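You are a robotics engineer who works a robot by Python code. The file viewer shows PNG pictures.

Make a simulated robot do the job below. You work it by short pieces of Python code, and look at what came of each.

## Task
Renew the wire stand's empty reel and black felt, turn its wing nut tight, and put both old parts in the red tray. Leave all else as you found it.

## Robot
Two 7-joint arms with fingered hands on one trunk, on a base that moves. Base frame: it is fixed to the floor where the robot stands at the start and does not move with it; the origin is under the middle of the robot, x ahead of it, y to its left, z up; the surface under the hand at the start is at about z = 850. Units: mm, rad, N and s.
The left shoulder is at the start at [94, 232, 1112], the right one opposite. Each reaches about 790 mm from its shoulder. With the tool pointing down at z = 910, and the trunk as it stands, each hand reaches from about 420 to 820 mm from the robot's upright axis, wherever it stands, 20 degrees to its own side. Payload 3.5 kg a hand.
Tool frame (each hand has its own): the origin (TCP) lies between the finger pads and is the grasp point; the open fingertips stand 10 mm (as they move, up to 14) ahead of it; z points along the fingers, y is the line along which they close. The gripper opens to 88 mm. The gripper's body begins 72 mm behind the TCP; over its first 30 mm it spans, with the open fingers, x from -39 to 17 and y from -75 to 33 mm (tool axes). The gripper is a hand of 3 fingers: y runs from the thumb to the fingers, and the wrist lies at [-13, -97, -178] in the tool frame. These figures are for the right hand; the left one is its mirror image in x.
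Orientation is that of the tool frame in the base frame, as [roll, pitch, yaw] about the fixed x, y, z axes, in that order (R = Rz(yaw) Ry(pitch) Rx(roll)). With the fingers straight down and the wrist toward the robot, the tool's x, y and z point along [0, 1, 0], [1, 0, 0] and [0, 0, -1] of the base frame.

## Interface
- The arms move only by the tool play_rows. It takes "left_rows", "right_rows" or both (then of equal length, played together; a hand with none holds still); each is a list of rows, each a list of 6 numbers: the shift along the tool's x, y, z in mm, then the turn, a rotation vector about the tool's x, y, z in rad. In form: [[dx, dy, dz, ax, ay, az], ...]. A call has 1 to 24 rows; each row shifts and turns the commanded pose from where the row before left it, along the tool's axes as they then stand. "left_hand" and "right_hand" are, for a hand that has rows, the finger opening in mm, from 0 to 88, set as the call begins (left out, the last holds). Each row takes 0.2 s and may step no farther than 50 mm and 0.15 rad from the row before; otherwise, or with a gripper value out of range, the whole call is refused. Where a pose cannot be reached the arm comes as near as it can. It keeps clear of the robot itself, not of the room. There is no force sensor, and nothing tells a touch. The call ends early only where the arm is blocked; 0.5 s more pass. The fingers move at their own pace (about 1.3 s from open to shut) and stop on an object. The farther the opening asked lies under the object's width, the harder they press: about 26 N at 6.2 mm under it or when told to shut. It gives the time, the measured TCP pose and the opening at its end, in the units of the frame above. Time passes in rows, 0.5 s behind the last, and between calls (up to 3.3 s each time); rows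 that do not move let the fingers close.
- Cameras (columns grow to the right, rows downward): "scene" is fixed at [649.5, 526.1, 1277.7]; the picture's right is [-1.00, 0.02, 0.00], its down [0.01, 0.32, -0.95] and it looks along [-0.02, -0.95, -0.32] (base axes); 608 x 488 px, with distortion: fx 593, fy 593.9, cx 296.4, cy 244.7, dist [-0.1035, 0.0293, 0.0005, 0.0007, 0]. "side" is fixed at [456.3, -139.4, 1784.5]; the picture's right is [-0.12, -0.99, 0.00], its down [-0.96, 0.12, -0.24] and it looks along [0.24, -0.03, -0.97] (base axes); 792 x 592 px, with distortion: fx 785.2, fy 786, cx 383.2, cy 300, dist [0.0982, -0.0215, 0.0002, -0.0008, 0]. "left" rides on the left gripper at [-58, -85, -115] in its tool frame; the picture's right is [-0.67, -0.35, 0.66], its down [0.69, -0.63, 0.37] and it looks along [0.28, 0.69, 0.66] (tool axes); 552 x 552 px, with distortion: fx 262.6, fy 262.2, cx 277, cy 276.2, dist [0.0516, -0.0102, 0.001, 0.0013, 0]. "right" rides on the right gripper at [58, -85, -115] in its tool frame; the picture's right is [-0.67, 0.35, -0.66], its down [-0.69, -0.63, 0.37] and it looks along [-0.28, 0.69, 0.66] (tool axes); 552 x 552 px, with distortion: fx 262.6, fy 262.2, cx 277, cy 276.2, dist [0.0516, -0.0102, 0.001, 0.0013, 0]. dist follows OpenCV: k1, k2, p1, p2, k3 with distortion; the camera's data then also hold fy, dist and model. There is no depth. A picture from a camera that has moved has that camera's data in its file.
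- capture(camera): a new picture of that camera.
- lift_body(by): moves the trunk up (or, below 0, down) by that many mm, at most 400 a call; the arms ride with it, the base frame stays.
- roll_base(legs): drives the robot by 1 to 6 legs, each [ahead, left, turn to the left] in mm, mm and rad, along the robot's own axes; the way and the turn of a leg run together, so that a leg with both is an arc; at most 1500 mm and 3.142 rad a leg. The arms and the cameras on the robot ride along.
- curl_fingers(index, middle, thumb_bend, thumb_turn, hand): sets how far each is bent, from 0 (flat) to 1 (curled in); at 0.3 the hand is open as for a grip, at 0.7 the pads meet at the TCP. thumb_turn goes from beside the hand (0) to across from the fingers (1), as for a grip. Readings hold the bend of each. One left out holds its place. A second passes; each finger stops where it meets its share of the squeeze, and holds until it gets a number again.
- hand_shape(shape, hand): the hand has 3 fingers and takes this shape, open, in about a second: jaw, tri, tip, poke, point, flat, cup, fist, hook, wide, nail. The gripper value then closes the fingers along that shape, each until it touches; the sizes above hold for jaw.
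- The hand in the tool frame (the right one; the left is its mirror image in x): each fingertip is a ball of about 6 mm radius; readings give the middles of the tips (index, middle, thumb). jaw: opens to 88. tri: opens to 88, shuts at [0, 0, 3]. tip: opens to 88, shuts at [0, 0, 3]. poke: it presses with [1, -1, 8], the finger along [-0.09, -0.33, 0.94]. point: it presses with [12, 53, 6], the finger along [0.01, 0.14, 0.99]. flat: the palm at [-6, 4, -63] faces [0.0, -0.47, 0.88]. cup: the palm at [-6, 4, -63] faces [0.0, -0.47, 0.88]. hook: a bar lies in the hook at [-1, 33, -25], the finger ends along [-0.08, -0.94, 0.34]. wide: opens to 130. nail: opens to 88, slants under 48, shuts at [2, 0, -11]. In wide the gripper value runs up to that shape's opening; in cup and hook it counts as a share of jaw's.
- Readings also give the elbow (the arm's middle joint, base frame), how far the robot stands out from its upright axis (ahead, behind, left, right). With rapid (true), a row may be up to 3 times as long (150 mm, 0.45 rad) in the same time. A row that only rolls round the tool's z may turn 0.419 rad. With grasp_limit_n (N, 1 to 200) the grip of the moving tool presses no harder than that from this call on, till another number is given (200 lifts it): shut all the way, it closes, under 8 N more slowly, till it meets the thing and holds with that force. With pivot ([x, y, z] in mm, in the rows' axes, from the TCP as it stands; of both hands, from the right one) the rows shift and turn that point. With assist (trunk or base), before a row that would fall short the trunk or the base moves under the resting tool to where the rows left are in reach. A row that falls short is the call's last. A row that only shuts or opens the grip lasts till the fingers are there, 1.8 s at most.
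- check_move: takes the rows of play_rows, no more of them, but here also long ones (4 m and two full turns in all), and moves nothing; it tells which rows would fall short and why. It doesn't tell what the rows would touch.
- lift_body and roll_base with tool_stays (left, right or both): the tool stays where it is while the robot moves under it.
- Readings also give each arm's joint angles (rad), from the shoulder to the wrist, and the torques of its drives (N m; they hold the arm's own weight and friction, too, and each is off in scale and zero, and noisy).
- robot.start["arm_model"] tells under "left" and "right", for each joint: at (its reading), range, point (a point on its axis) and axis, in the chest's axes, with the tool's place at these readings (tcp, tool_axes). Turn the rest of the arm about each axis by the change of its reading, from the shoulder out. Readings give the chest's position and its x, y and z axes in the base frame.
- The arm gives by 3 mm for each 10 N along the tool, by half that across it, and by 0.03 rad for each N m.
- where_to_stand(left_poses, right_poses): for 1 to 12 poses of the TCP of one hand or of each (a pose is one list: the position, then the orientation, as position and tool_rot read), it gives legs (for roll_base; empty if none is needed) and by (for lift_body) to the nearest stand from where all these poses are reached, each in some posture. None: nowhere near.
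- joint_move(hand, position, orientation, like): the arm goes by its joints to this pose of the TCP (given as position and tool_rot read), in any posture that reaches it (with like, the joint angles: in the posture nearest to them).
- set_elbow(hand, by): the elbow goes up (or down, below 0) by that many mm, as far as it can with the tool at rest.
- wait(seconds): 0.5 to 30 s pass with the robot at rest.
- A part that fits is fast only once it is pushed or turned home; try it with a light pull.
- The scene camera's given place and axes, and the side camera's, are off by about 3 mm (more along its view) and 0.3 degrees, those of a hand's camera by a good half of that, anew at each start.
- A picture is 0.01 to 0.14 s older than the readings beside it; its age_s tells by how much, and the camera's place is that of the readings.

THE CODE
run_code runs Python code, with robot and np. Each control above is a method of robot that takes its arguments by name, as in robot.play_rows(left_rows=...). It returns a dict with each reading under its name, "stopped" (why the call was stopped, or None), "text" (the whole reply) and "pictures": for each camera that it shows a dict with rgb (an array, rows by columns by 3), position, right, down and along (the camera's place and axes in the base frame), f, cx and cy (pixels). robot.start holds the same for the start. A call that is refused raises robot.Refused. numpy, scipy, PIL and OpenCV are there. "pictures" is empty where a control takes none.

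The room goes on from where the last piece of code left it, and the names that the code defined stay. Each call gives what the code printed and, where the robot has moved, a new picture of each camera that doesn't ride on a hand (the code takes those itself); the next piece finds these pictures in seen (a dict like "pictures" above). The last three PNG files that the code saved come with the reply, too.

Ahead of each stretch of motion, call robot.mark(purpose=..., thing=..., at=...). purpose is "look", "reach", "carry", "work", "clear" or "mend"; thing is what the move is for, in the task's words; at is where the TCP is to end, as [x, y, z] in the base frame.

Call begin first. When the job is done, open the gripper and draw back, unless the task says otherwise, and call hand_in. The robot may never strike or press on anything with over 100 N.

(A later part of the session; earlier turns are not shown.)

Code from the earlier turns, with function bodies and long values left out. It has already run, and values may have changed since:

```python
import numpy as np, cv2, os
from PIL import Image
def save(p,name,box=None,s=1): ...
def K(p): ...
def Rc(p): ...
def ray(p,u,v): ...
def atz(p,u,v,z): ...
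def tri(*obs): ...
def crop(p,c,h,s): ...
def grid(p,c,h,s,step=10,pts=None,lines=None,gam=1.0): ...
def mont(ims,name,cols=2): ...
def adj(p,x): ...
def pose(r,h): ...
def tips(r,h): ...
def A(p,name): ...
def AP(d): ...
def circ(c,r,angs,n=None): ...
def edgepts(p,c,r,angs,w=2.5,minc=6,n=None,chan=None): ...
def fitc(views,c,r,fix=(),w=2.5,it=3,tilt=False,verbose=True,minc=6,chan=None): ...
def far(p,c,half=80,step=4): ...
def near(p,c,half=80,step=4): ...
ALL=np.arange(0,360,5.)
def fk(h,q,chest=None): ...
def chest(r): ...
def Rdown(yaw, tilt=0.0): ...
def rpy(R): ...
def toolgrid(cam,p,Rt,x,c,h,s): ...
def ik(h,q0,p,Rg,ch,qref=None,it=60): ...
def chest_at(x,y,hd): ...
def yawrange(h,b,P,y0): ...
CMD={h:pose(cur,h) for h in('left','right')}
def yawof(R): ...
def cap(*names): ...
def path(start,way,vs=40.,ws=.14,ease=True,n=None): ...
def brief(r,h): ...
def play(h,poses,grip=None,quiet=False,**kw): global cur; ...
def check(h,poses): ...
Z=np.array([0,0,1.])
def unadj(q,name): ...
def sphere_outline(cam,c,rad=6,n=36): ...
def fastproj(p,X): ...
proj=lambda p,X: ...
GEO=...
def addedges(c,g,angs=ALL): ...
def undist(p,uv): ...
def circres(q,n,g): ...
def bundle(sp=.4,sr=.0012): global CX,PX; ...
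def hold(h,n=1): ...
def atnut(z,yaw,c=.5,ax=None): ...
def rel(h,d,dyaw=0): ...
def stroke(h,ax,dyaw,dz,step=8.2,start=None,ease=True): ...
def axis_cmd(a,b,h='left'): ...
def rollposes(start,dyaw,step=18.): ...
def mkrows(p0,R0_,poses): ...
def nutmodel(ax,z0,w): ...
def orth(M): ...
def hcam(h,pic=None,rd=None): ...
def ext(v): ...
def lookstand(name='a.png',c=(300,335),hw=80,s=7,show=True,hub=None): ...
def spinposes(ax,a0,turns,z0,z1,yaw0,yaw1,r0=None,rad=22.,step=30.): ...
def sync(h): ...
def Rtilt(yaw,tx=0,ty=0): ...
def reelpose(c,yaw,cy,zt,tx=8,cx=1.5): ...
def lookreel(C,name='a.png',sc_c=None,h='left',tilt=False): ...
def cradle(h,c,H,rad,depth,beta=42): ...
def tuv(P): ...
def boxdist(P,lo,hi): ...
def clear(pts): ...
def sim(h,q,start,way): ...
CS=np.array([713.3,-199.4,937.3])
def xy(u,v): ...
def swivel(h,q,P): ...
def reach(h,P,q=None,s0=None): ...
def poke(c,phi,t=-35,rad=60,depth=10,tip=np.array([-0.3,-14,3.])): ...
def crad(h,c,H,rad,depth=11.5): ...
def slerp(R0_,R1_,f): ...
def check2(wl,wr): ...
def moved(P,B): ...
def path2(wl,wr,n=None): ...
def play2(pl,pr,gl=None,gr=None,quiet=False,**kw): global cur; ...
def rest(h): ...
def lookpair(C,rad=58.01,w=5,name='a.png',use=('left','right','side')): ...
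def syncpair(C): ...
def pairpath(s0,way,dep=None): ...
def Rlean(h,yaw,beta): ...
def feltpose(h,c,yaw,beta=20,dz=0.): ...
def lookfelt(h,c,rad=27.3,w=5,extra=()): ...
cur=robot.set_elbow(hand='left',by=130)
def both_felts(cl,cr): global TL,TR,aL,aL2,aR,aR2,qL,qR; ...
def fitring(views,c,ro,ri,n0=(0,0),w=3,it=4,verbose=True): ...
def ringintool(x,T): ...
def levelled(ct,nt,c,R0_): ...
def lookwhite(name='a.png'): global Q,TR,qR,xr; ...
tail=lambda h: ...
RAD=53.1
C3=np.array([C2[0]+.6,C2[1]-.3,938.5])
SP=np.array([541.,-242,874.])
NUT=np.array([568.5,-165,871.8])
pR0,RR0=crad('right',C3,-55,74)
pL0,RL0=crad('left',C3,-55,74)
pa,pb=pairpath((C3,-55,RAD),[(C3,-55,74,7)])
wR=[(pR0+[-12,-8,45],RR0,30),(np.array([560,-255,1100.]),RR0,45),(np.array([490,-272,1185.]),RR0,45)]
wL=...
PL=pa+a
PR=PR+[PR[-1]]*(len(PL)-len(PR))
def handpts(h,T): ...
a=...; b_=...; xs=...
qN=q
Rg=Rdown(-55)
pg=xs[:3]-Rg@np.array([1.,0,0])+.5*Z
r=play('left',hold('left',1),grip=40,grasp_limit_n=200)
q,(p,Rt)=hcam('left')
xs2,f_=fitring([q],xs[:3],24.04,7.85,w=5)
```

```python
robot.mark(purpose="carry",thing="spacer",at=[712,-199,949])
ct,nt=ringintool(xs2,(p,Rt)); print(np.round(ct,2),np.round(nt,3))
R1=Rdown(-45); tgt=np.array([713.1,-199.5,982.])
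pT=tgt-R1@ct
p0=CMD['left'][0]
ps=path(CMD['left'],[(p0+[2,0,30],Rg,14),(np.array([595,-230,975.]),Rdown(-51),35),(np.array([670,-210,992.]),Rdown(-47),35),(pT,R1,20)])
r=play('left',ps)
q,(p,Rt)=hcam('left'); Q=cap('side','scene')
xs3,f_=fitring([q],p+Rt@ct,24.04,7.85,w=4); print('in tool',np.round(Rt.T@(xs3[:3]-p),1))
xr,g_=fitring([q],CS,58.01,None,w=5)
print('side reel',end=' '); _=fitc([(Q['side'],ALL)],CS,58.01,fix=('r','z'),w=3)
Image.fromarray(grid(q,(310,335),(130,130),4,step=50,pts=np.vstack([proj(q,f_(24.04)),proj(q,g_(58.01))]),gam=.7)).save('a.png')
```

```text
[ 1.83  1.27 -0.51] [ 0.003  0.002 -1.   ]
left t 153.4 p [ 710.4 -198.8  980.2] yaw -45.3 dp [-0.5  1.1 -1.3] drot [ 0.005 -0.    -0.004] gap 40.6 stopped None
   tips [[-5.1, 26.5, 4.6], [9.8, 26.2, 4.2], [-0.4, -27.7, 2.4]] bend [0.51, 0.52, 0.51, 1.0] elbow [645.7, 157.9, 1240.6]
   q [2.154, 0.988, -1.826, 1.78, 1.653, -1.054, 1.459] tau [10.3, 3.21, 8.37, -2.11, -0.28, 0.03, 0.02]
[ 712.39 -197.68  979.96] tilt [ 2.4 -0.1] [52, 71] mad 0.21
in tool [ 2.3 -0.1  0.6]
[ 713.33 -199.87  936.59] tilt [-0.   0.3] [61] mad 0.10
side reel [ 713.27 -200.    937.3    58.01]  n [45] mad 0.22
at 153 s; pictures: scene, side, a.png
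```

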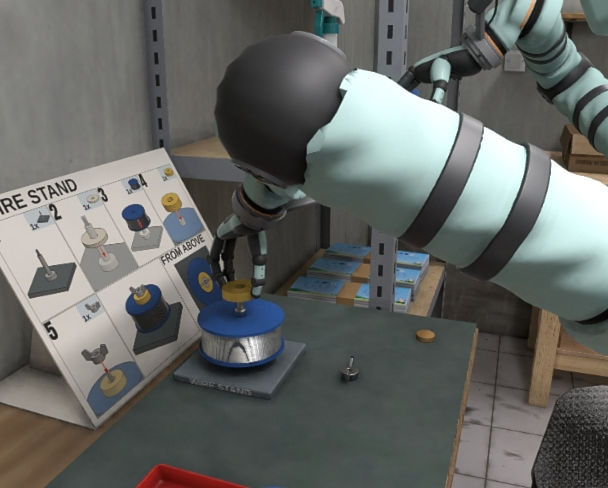

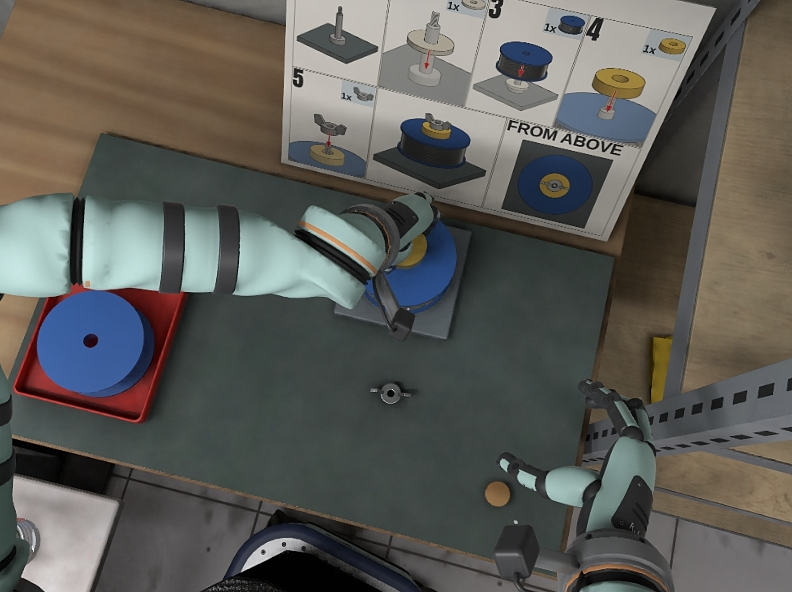

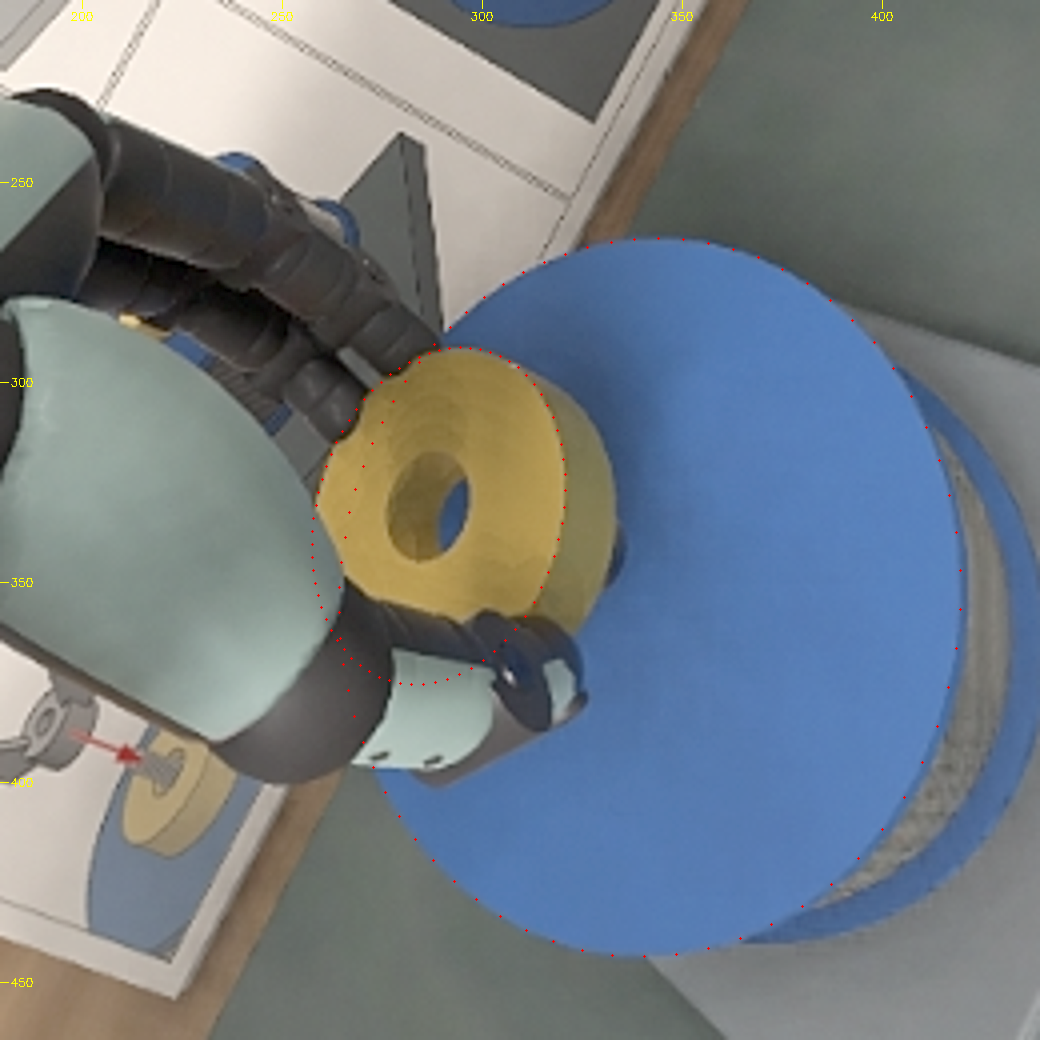

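```python
ct,nt=ringintool(xs3,(p,Rt)); CMD['left']=(p,Rt)
ax_=np.array([713.3,-199.3,0])
T1=levelled(ct,nt,ax_+970*Z,Rt); T2=levelled(ct,nt,ax_+958*Z,Rt); T3=levelled(ct,nt,ax_+948.6*Z,Rt)
r=play('left',path(CMD['left'],[(*T1,6),(*T2,6),(*T3,3.5)]))
q,(p,Rt)=hcam('left')
xs4,f_=fitring([q],p+Rt@ct,24.04,7.85,w=4); print('in tool',np.round(Rt.T@(xs4[:3]-p),1))
xr,g_=fitring([q],CS,58.01,None,w=5)
Image.fromarray(grid(q,(310,335),(130,130),4,step=50,pts=np.vstack([proj(q,f_(24.04)),proj(q,g_(58.01))]),gam=.7)).save('a.png')
```

```text
left t 155.5 p [ 711.9 -201.4  951.1] yaw -45.4 dp [ 0.2 -0.4  2. ] drot [-0.001  0.002 -0.002] gap 40.3 stopped None
   tips [[-6.2, 25.0, 3.1], [9.8, 26.2, 4.2], [0.2, -28.5, 2.7]] bend [0.51, 0.52, 0.51, 1.0] elbow [646.5, 147.5, 1233.8]
   q [2.128, 0.955, -1.878, 1.812, 1.499, -1.012, 1.566] tau [8.98, 2.53, 7.36, -2.03, -0.03, -0.08, 0.02]
[ 713.82 -199.71  949.92] tilt [ 0.2 -0.4] [50, 65] mad 0.22
in tool [2.5 0.  0.4]
[ 713.71 -200.09  937.01] tilt [-0.1  0.1] [55] mad 0.11
at 155 s; pictures: scene, side, a.png
```

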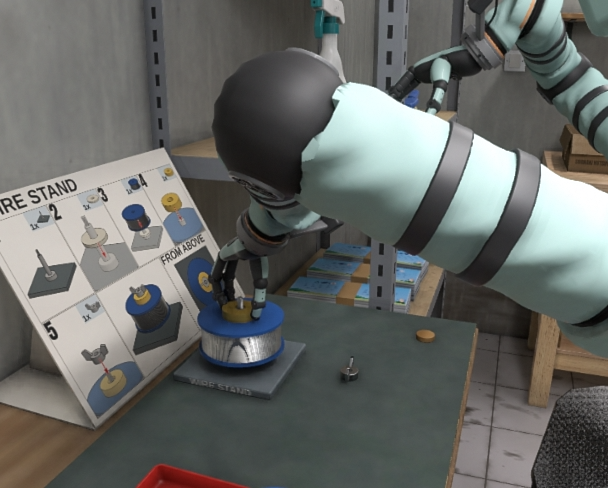

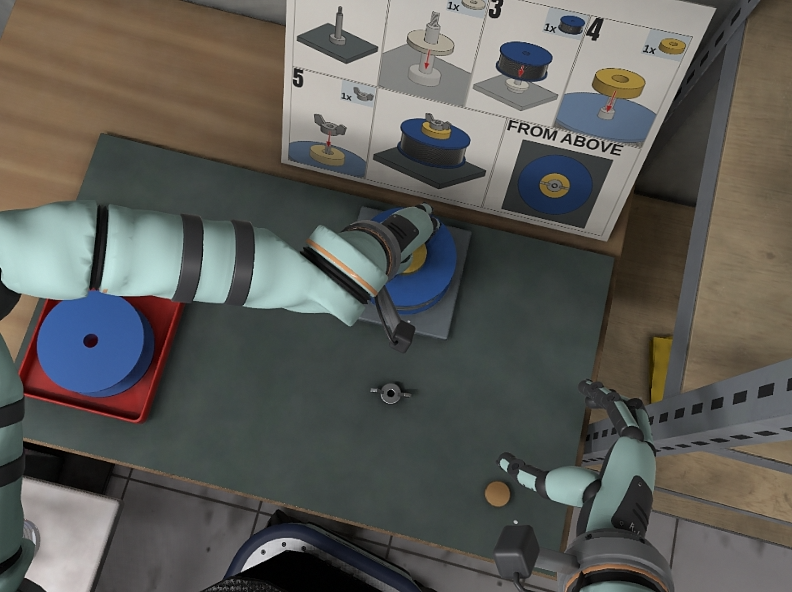

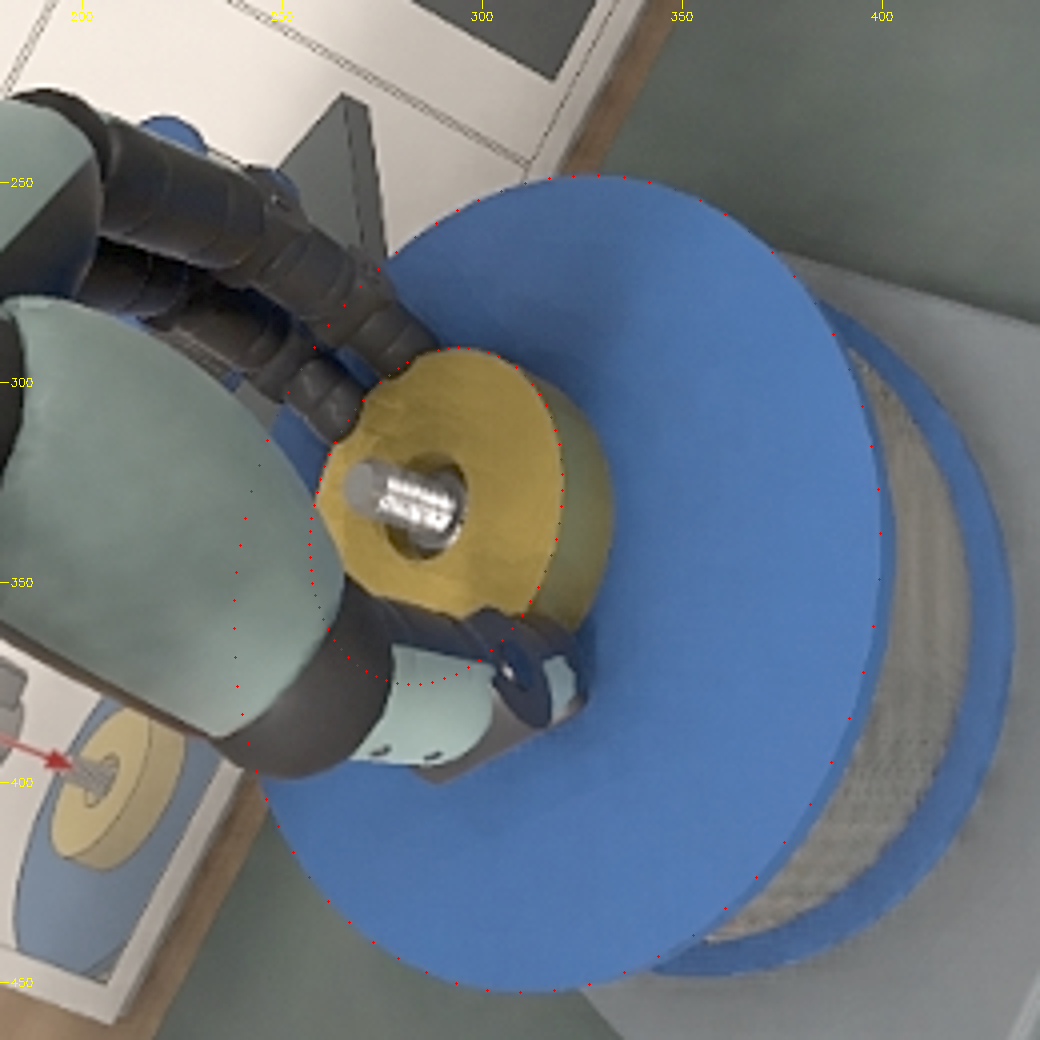

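```python
Q=cap('side','scene')
xn,fn=fitring([qN],NUT,11.9,4.3,w=4)
xn2=fitc([(Q['side'],ALL)],NUT,11.9,fix=('z','r'),w=2.5)
mont([grid(Q['side'],(391,393),(30,30),10,step=10,gam=.7),grid(qN,(303,465),(50,50),6,step=20,pts=proj(qN,fn(11.9)),gam=.7),grid(Q['scene'],(350,368),(25,25),12,step=10,gam=.7),grid(Q['scene'],(238,320),(50,50),6,step=20,gam=.7)],'a.png')
ch=chest(cur); q0=np.array(cur['left_joint angles'])
for sg in(1,-1):
    qq=q0.copy()
    for yaw in np.arange(-45,-45+sg*190,sg*10):
        qq,e,pts=ik('left',qq,np.array([713.3,-199.3,962]),Rdown(yaw),ch)
        if e>1 : print('limit',yaw,round(e,1),np.round(qq,2)); break
        if (yaw+45)%30==0: print(yaw,np.round(qq,2),np.round(pts[3]),np.round(pts[5]),clear(pts))
```

```text
[ 569.74 -166.62  871.53] tilt [-0.8  0.1] [64, 72] mad 0.13
[ 568.7  -166.02  871.8    11.9 ]  n [69] mad 0.09
-45 [ 2.13  0.96 -1.87  1.77  1.59 -0.99  1.48] [ 648.  149. 1235.] [ 654. -122. 1140.] (298, 294)
-15 [ 2.23  0.8  -1.95  1.71  1.74 -1.33  2.12] [ 628.  102. 1253.] [ 623. -162. 1140.] (257, 260)
15 [ 2.3   0.6  -2.06  1.51  2.1  -1.59  2.56] [ 599.   48. 1260.] [ 616. -212. 1140.] (209, 212)
45 [ 2.31  0.4  -2.21  1.19  2.57 -1.82  2.88] [ 569.   -2. 1249.] [ 636. -259. 1140.] (183, 176)
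limit 65 74.9 [ 2.28  0.26 -2.36  0.92  2.83 -2.05  2.97]
-45 [ 2.13  0.96 -1.87  1.77  1.59 -0.99  1.48] [ 648.  149. 1235.] [ 654. -122. 1140.] (298, 294)
-75 [ 2.    1.04 -1.74  1.67  1.9  -0.79  0.55] [ 662.  174. 1207.] [ 701. -102. 1140.] (326, 315)
-105 [ 1.77  0.99 -1.42  1.44  2.36 -1.09 -0.25] [ 674.  168. 1154.] [ 751. -109. 1140.] (342, 321)
-135 [ 1.64  0.79 -1.13  1.11  2.62 -1.67 -0.63] [ 671.  120. 1110.] [ 791. -140. 1140.] (344, 310)
-165 [ 1.68  0.51 -0.93  0.66  2.83 -2.38 -0.79] [ 642.   43. 1101.] [ 810. -187. 1140.] (332, 284)
limit -175 12.9 [ 1.71  0.36 -0.66  0.43  2.83 -2.83 -0.65]
at 155 s; pictures: a.png
```

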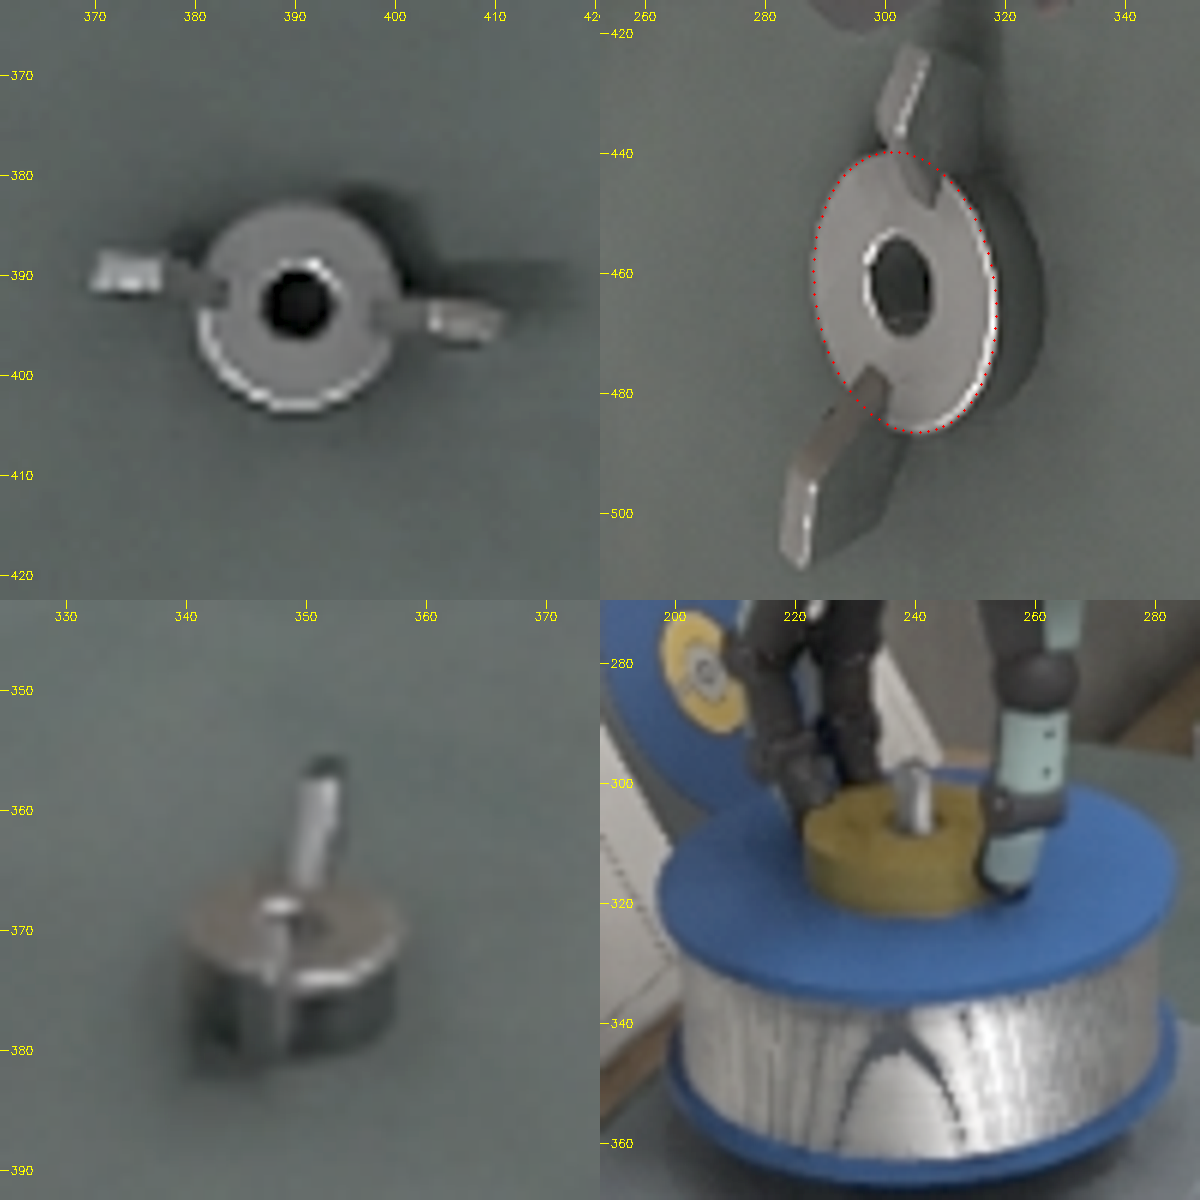

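```python
w1=atz(Q['side'],369.7,389.6,880); w2=atz(Q['side'],410.8,394.8,880); hd=np.degrees(np.arctan2(*(w1-w2)[[1,0]])); print(w1,w2,hd)
YN=hd-90
robot.mark(purpose="clear",thing="spacer",at=[712,-200,985])
r=play('left',hold('left',1),grip=57,quiet=True)
robot.mark(purpose="reach",thing="wing nut",at=[569,-167,874])
p0,R0_=CMD['left']; NP=np.array([569.3,-166.3,871.6])
ps=path(CMD['left'],[(p0+[0,0,34],Rdown(-45),16),(np.array([625,-179,975.]),Rdown(-26),35),(np.array([578,-168,945.]),Rdown(YN-2),30),(NP+40*Z,Rdown(YN),20)])
r=play('left',ps)
q,(p,Rt)=hcam('left'); Q=cap('side','scene')
xn,fn=fitring([q],NP,11.9,4.3,w=5); print('in tool',np.round(Rt.T@(xn[:3]-p),1))
print('side spacer',end=' '); sp_=fitc([(Q['side'],ALL)],GEO['sp'][:3],24.04,fix=('r','z'),w=3)
print('side reel',end=' '); _=fitc([(Q['side'],ALL)],CS,58.01,fix=('r','z'),w=3)
mont([grid(q,(320,335),(75,75),4,step=50,pts=proj(q,fn(11.9)),gam=.7),grid(Q['scene'],(238,320),(50,50),6,step=20,gam=.7),grid(Q['side'],(405,255),(60,60),5,step=20,gam=.7),grid(q,(276,276),(275,275),1,step=50,gam=.7)],'a.png')
```

```text
[ 574.657 -142.726  880.   ] [ 562.882 -189.076  880.   ] 75.74583556417903
left t 159.1 p [ 568.3 -165.3  913.2] yaw -14.2 dp [-1.   1.   1.6] drot [-0.001 -0.001  0.001] gap 57.4 stopped None
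   tips [[-4.6, 34.8, 3.9], [9.8, 35.1, 3.6], [0.0, -34.5, 3.7]] bend [0.44, 0.44, 0.44, 0.99] elbow [586.8, 53.4, 1283.9]
   q [2.382, 0.621, -2.023, 2.149, 1.707, -1.401, 2.765] tau [8.11, 5.47, 5.63, -1.85, -0.06, -0.25, -0.04]
numpy/_core/fromnumeric.py:3860: RuntimeWarning: Mean of empty slice.
  return _methods._mean(a, axis=axis, dtype=dtype,
numpy/_core/_methods.py:144: RuntimeWarning: invalid value encountered in scalar divide
  ret = ret.dtype.type(ret / rcount)
[ 569.3 -166.3  871.6] tilt [0. 0.] [0, 0] mad nan
in tool [ 0.7  1.4 41.4]
side spacer [ 713.93 -199.72  949.11   24.04]  n [72] mad 0.07
side reel [ 713.04 -199.89  937.3    58.01]  n [69] mad 0.13
at 159 s; pictures: scene, side, a.png
```

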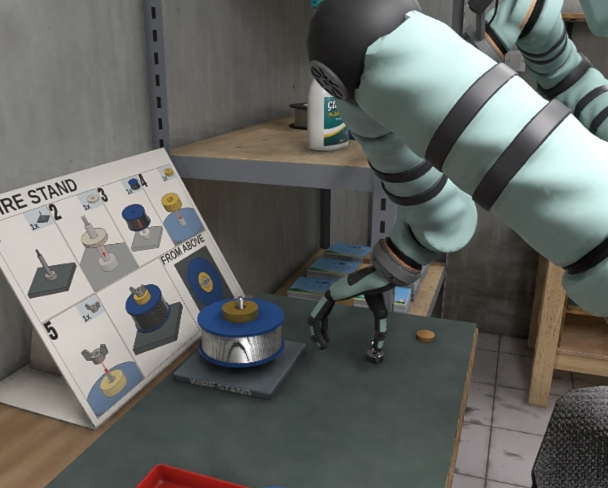

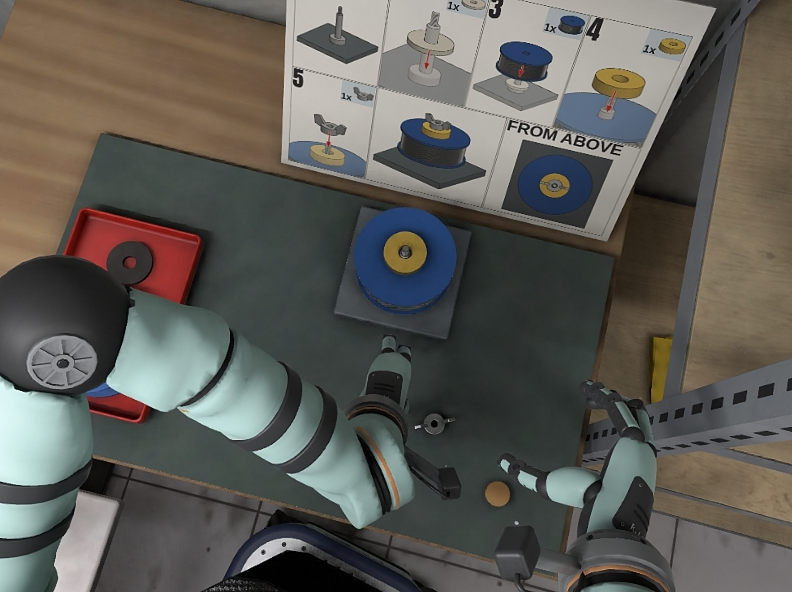

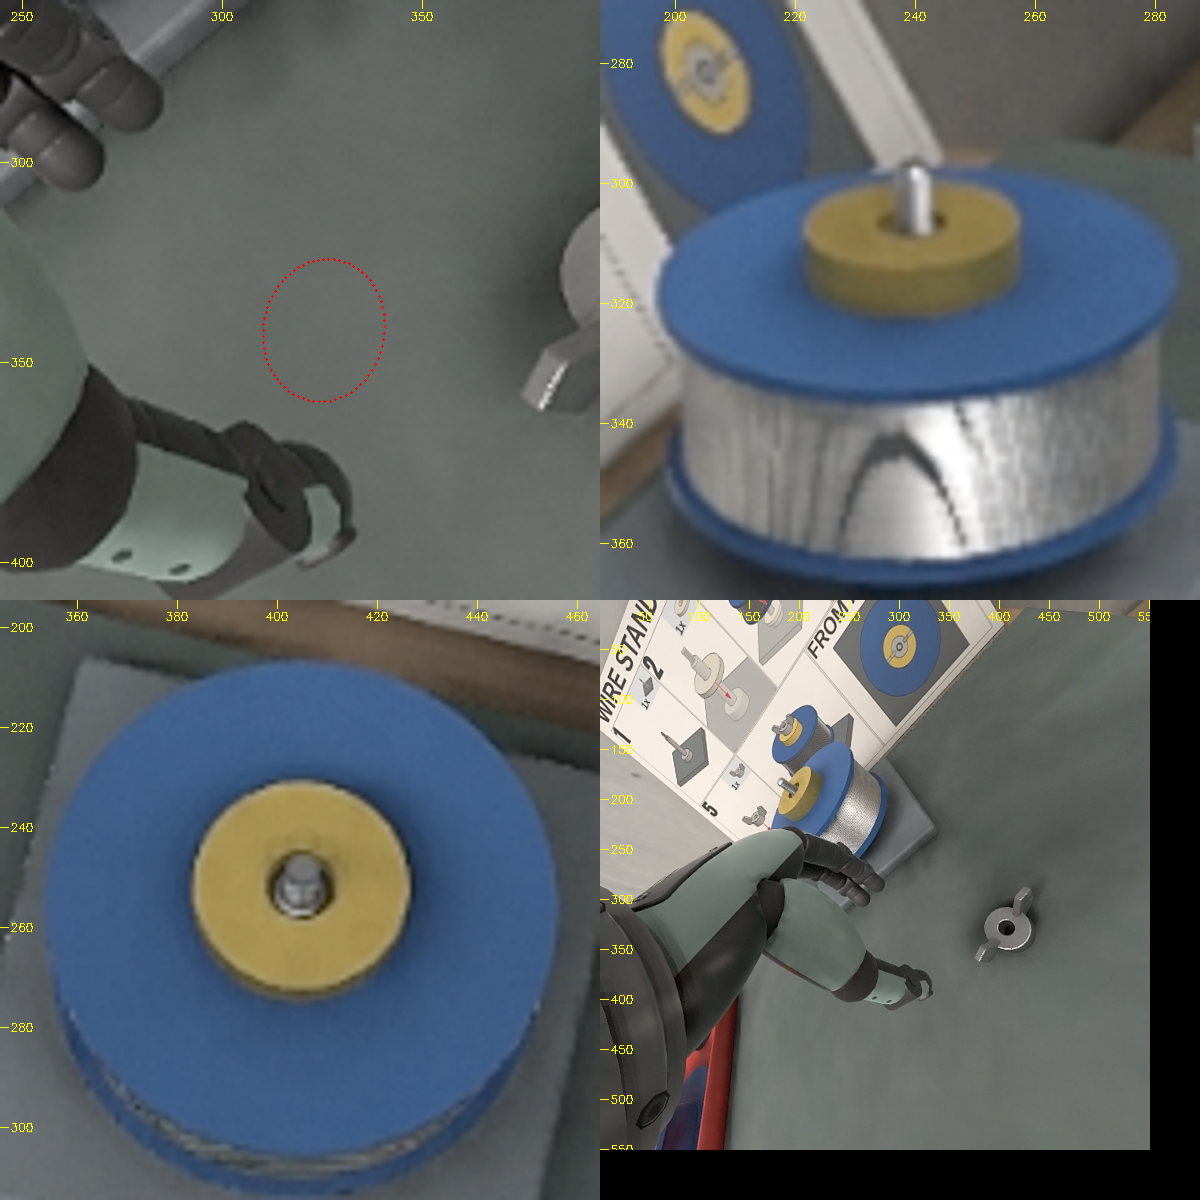

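```python
g0=atz(Q['side'],434.3,423.3,871.8); print(g0)
xn2=fitc([(Q['side'],ALL)],g0,11.9,fix=('z','r'),w=3)
g1=atz(q,407.5,329,871.6); print(g1)
xn,fn=fitring([q],g1,11.9,4.3,w=4)
q2,_=hcam('left'); Q2=cap('side','scene'); xn3=fitc([(Q2['side'],ALL)],g0,11.9,fix=('z','r'),w=3)
mont([grid(Q2['side'],(434,423),(30,30),10,step=10,gam=.7),grid(q2,(407,329),(50,50),6,step=20,pts=proj(q2,fn(11.9)),gam=.7),grid(Q2['scene'],(375,355),(25,25),12,step=10,gam=.7)],'a.png')
```

```text
[ 528.108 -212.068  871.8  ]
[ 525.94 -213.7   871.8    11.9 ]  n [32] mad 0.49
[ 532.783 -204.591  871.6  ]
[ 533.14 -204.73  871.83] tilt [-0.3 -0.3] [64, 72] mad 0.09
[ 527.97 -211.45  871.8    11.9 ]  n [69] mad 0.09
at 159 s; pictures: a.png
```

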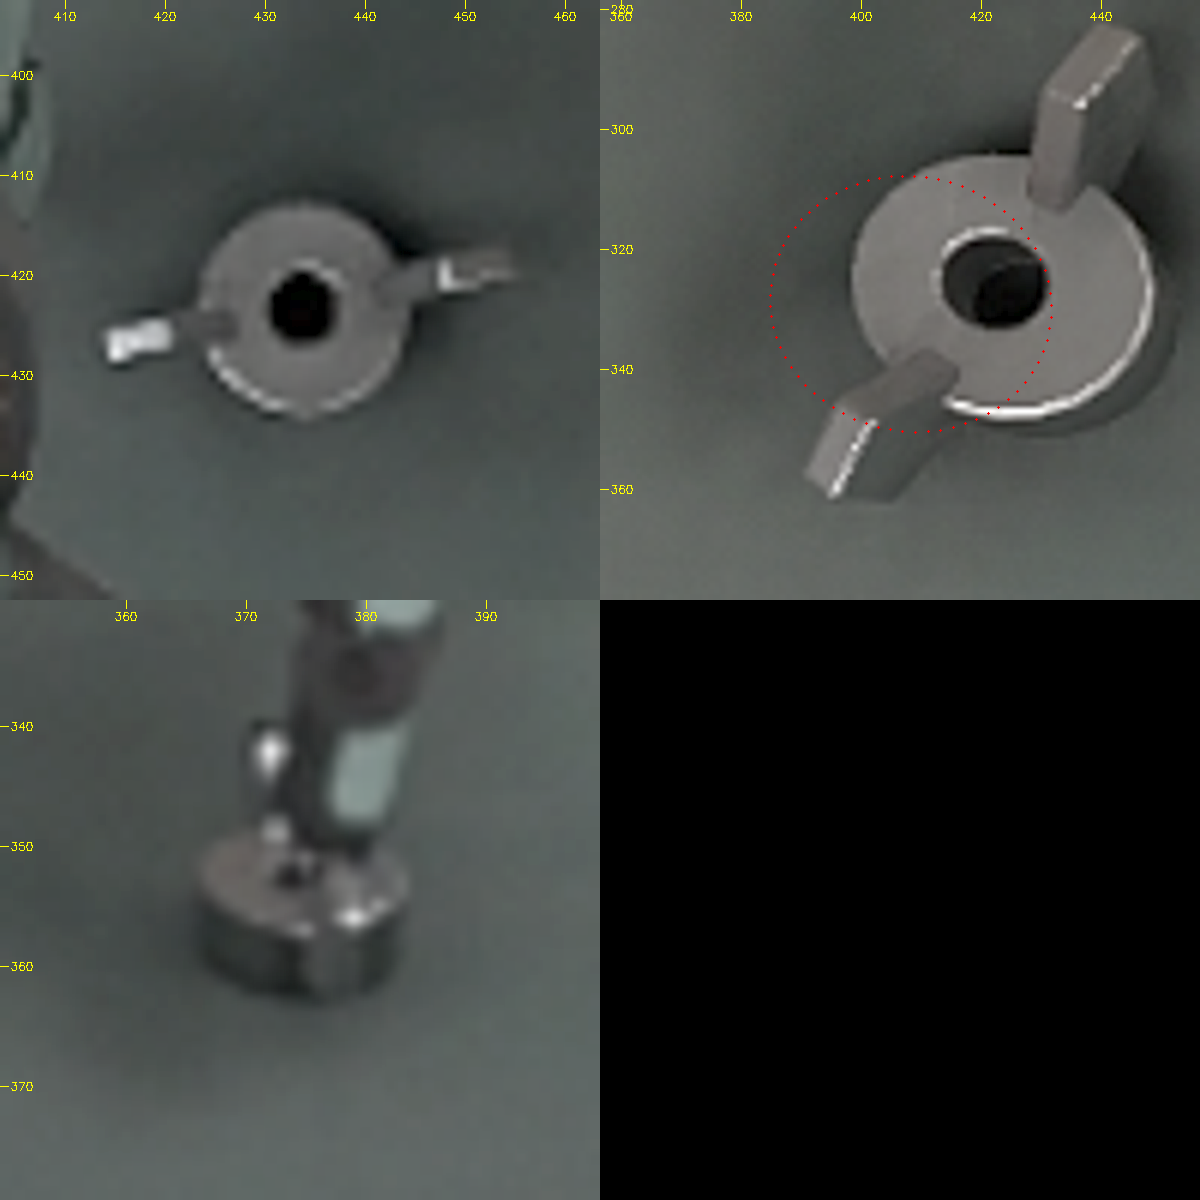

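```python
q3,(p,Rt)=hcam('left'); Q3=cap('side','scene'); xn3=fitc([(Q3['side'],ALL)],xn3[:3],11.9,fix=('z','r'),w=3)
xn,fn=fitring([q3],atz(q3,422.5,325.5,871.6),11.9,4.3,w=4)
w1=atz(Q3['side'],413.8,427.3,880); w2=atz(Q3['side'],455,418.6,880); hd=np.degrees(np.arctan2(*(w1-w2)[[1,0]])); print(w1,w2,hd)
YN=hd-90
ch=chest(cur); q0=np.array(cur['left_joint angles'])
for yw in (YN,YN-180):
    print(yw); _=sim('left',q0,(p,Rt),[(xn[:3]+30*Z,Rdown(yw)) if yw==YN else (xn[:3]+30*Z,Rdown(-90)),(xn[:3]+2*Z,Rdown(yw))])
_=check('left',[(xn[:3]+30*Z,Rdown(YN)),(xn[:3]+2*Z,Rdown(YN))])
```

```text
[ 527.97 -211.45  871.8    11.9 ]  n [70] mad 0.09
[ 528.02 -210.55  872.04] tilt [0.4 0.2] [60, 72] mad 0.08
[ 525.847 -187.58   880.   ] [ 529.844 -235.671  880.   ] 94.75079565431469
4.750795654314686
    left [ 528. -211.  902.] err 0.0 q [ 2.47  0.29 -2.05  1.85  2.1  -1.42  2.94] elbow [ 517.  -20. 1281.] wrist [ 430. -206. 1080.] clear (175, 177)
    left [ 528. -211.  874.] err 0.0 q [ 2.44  0.23 -2.1   1.84  2.05 -1.36  2.96] elbow [ 513.  -34. 1267.] wrist [ 430. -206. 1052.] clear (175, 179)
-175.2492043456853
    left [ 528. -211.  902.] err 0.0 q [ 2.22  0.79 -2.01  2.09  1.22 -0.51  1.26] elbow [ 629.  101. 1249.] wrist [ 541. -114. 1080.] clear (241, 243)
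    left [ 528. -211.  874.] err 0.0 q [ 1.63  0.6  -1.35  1.45  2.63 -1.57 -0.94] elbow [ 653.   69. 1083.] wrist [ 626. -215. 1052.] clear (193, 198)
every row is in reach
left fingertips at the last pose, as now bent (base frame): [[562.0, -213.0, 872.0], [562.0, -198.0, 871.0], [493.0, -214.0, 872.0]]
at 159 s; pictures: scene, side
```

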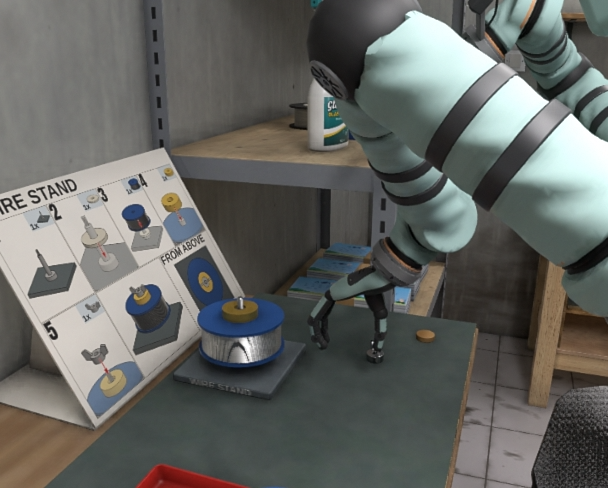

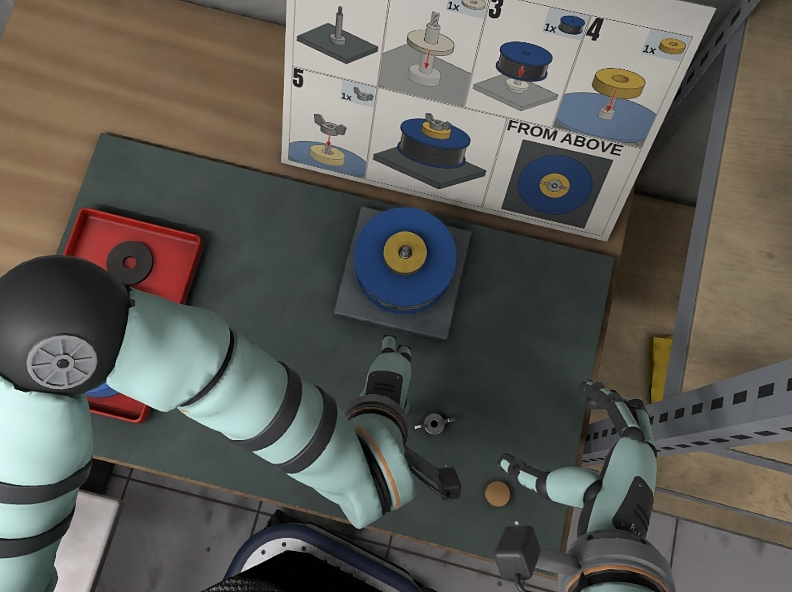

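```python
robot.mark(purpose="reach",thing="wing nut",at=[528,-211,874])
CMD['left']=(p,Rt); Rg=Rdown(2.5); NP=xn[:3].copy()
pg=NP-Rg@np.array([.7,0,0])
a=path(CMD['left'],[(pg+[3,4,36],Rdown(1),28),(pg+22*Z,Rg,14)])
b_=path(CMD['right'],[(np.array([480,-266,1262.]),RR0,35)]); b_=b_+[b_[-1]]*(len(a)-len(b_))
r=play2(a,b_,gl=48)
q,(p,Rt)=hcam('left'); Q=cap('side','scene')
xn,fn=fitring([q],NP,11.9,4.3,w=5); print('in tool',np.round(Rt.T@(xn[:3]-p),1))
Image.fromarray(grid(q,(305,335),(80,80),6,step=20,pts=proj(q,fn(11.9)),gam=.7)).save('a.png')
```

```text
left t 160.7 p [ 528.8 -211.9  894. ] yaw 2.4 dp [ 0.7 -0.7 -0. ] drot [ 0.005 -0.    -0.001] gap 48.0 stopped None
   tips [[-4.7, 29.8, 4.4], [9.2, 30.4, 2.8], [0.4, -31.2, 3.3]] bend [0.48, 0.48, 0.48, 1.0] elbow [530.6, -18.5, 1270.0]
   q [2.428, 0.316, -2.016, 1.881, 2.04, -1.466, 2.962] tau [8.34, 7.38, 4.5, -1.87, -0.14, -0.26, 0.02]
right t 160.7 p [ 479.3 -268.  1260.7] yaw -58.8 dp [-0.7 -2.  -1.3] drot [ 0.004 -0.005  0.004] gap 70.5 stopped None
   tips [[4.8, 41.2, 4.3], [-9.7, 40.6, 3.6], [0.0, -40.9, 2.9]] bend [0.38, 0.38, 0.38, 0.99] elbow [175.1, -455.3, 1267.8]
   q [2.199, 1.248, -0.885, 2.049, 2.297, -2.028, 2.754] tau [10.32, 0.76, 2.43, -2.23, -0.57, -0.01, -0.02]
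   right arm clear (157, 296)
[ 528.56 -210.49  870.71] tilt [-0.1 -1.1] [66, 69] mad 0.14
in tool [ 1.  -0.3 22.1]
at 161 s; pictures: scene, side, a.png
```

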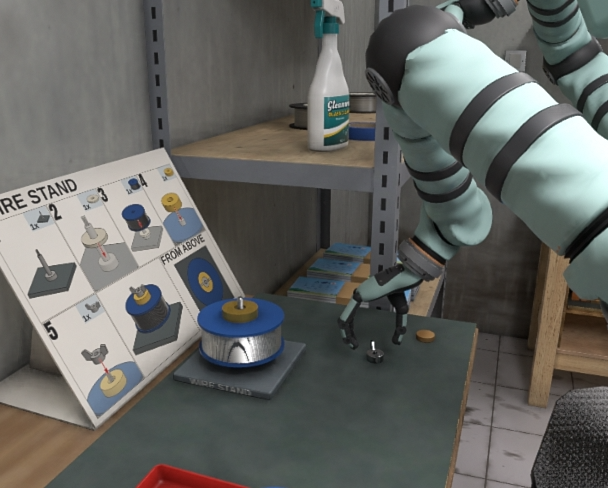

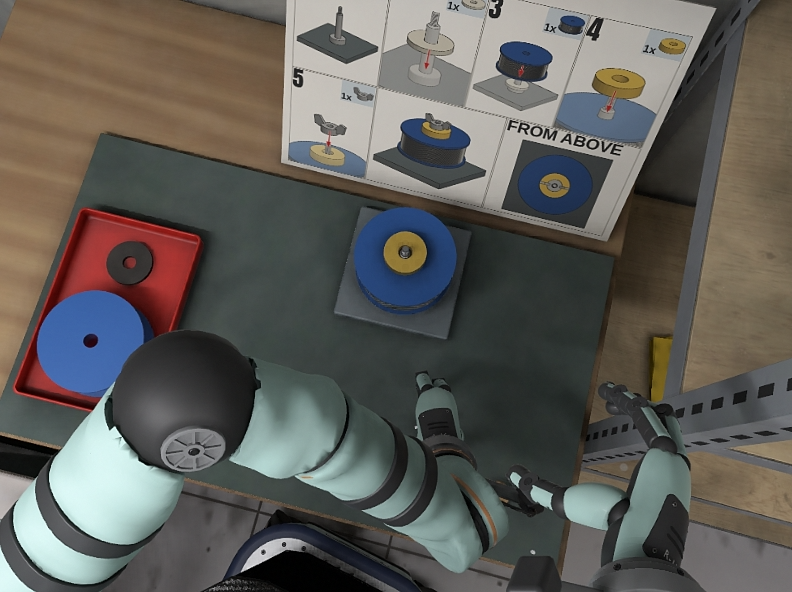

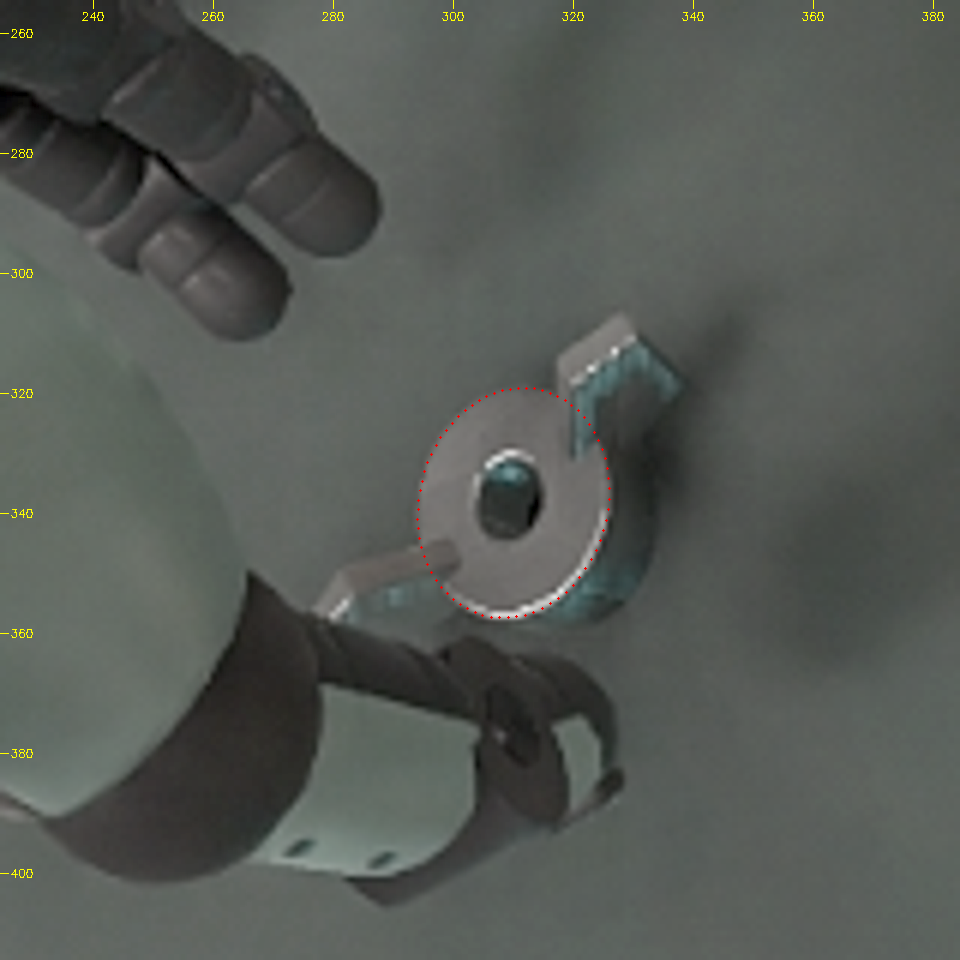

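```python
p0,R0_=CMD['left']
r=play('left',path(CMD['left'],[(p0+R0_@np.array([.2,-.3,20.5]),R0_,7)]),quiet=True)
r=play('left',hold('left',1),grip=14)
q,(p,Rt)=hcam('left')
xn1,fn=fitring([q],xn[:3],11.9,4.3,w=4); print('in tool',np.round(Rt.T@(xn1[:3]-p),1))
Image.fromarray(grid(q,(290,325),(60,60),8,step=20,pts=proj(q,fn(11.9)),gam=.7)).save('a.png')
```

```text
left t 163.2 p [ 530.  -211.4  874.5] yaw 2.4 dp [ 2.3 -0.3  1. ] drot [ 0.005 -0.    -0.001] gap 15.8 stopped None
   tips [[-5.4, 11.7, 3.0], [9.6, 14.3, 3.5], [0.7, -14.3, 2.2]] bend [0.64, 0.63, 0.62, 1.0] elbow [531.2, -26.6, 1259.8]
   q [2.393, 0.284, -2.037, 1.871, 1.997, -1.445, 2.988] tau [8.33, 7.2, 4.92, -2.13, -0.04, -0.35, 0.02]
[ 537.71 -201.26  858.51] tilt [-87.  -86.8] [42, 51] mad 0.50
in tool [10.3  8.3 14.8]
at 163 s; pictures: scene, side, a.png
```

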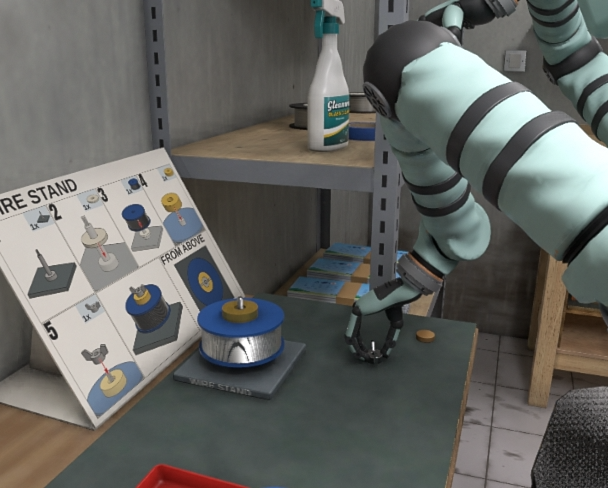

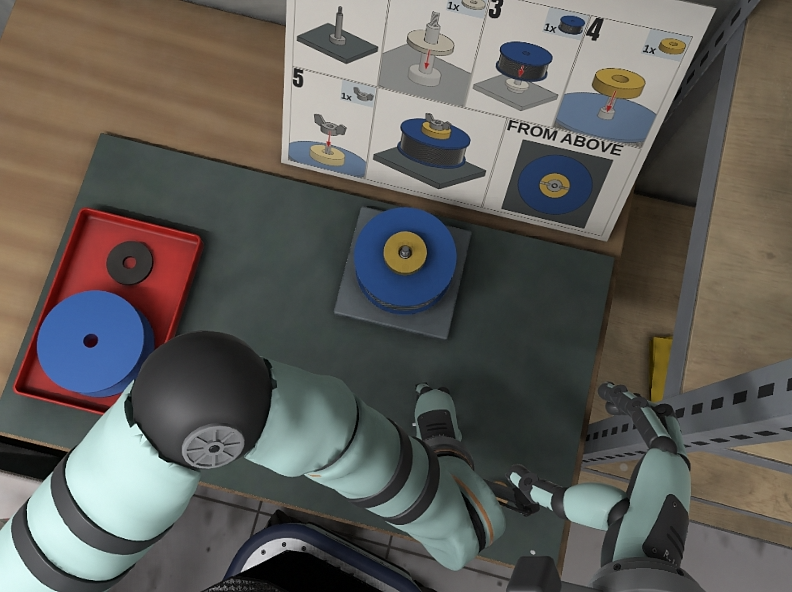

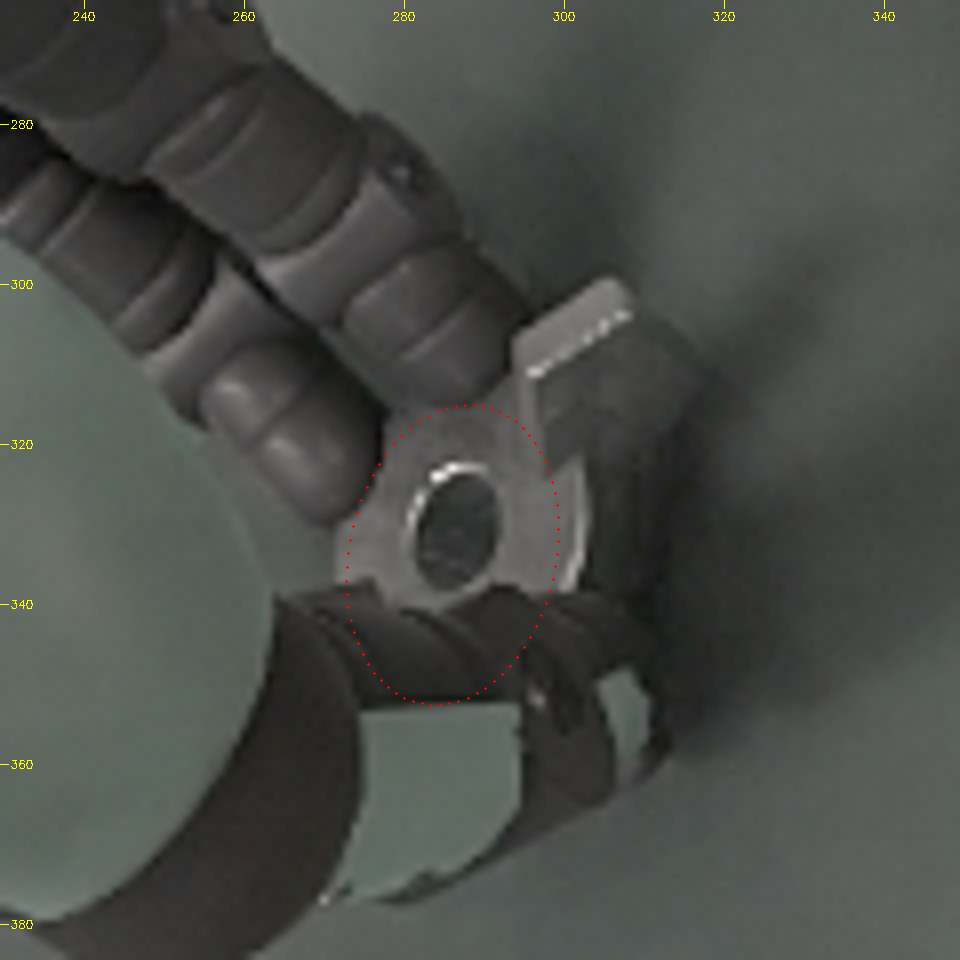

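```python
qG=q; TG=(p,Rt)
h0=atz(q,286.5,330,871.0); cn=Rt.T@(h0-p); print('nut top in tool',np.round(cn,1))
robot.mark(purpose="carry",thing="wing nut",at=[713,-199,964])
p0,R0_=CMD['left']; R1=Rdown(30)
pT=np.array([713.3,-199.4,980.])-R1@cn
ps=path(CMD['left'],[(p0+[3,0,26],R0_,12),(np.array([595,-205,965.]),Rdown(6),35),(np.array([670,-201,994.]),Rdown(20),35),(pT,R1,18)])
r=check('left',ps)
r=play('left',ps)
q,(p,Rt)=hcam('left'); Q=cap('side','scene')
xs5,f_=fitring([q],GEO['sp'][:3],24.04,None,w=5); xr,g_=fitring([q],CS,58.01,None,w=5)
mont([grid(q,(300,330),(50,50),6,step=20,pts=proj(q,f_(24.04)),gam=.7),grid(qG,(300,330),(50,50),6,step=20,gam=.7),grid(Q['scene'],(238,295),(30,30),10,step=10,gam=.7),grid(Q['side'],(405,250),(30,30),10,step=10,gam=.7)],'a.png')
```

```text
nut top in tool [2.7 1.4 2.3]
every row is in reach
left fingertips at the last pose, as now bent (base frame): [[727.0, -201.0, 979.0], [722.0, -187.0, 979.0], [701.0, -209.0, 980.0]]
left t 165.9 p [ 714.6 -203.1  981.2] yaw 30.2 dp [ 1.2 -0.6 -1.1] drot [0.003 0.006 0.004] gap 16.5 stopped None
   tips [[-5.4, 11.7, 3.0], [8.6, 14.2, 3.0], [0.4, -16.1, 2.1]] bend [0.64, 0.63, 0.62, 1.0] elbow [573.6, 22.0, 1276.8]
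   q [2.381, 0.496, -2.166, 1.351, 2.395, -1.703, 2.683] tau [9.56, 6.3, 4.07, -3.27, -0.16, -0.3, 0.0]
[ 714.64 -197.89  948.78] tilt [-0.9 -0.9] [54] mad 0.10
[ 713.82 -198.48  936.86] tilt [0.  0.1] [64] mad 0.17
at 166 s; pictures: scene, side, a.png
```

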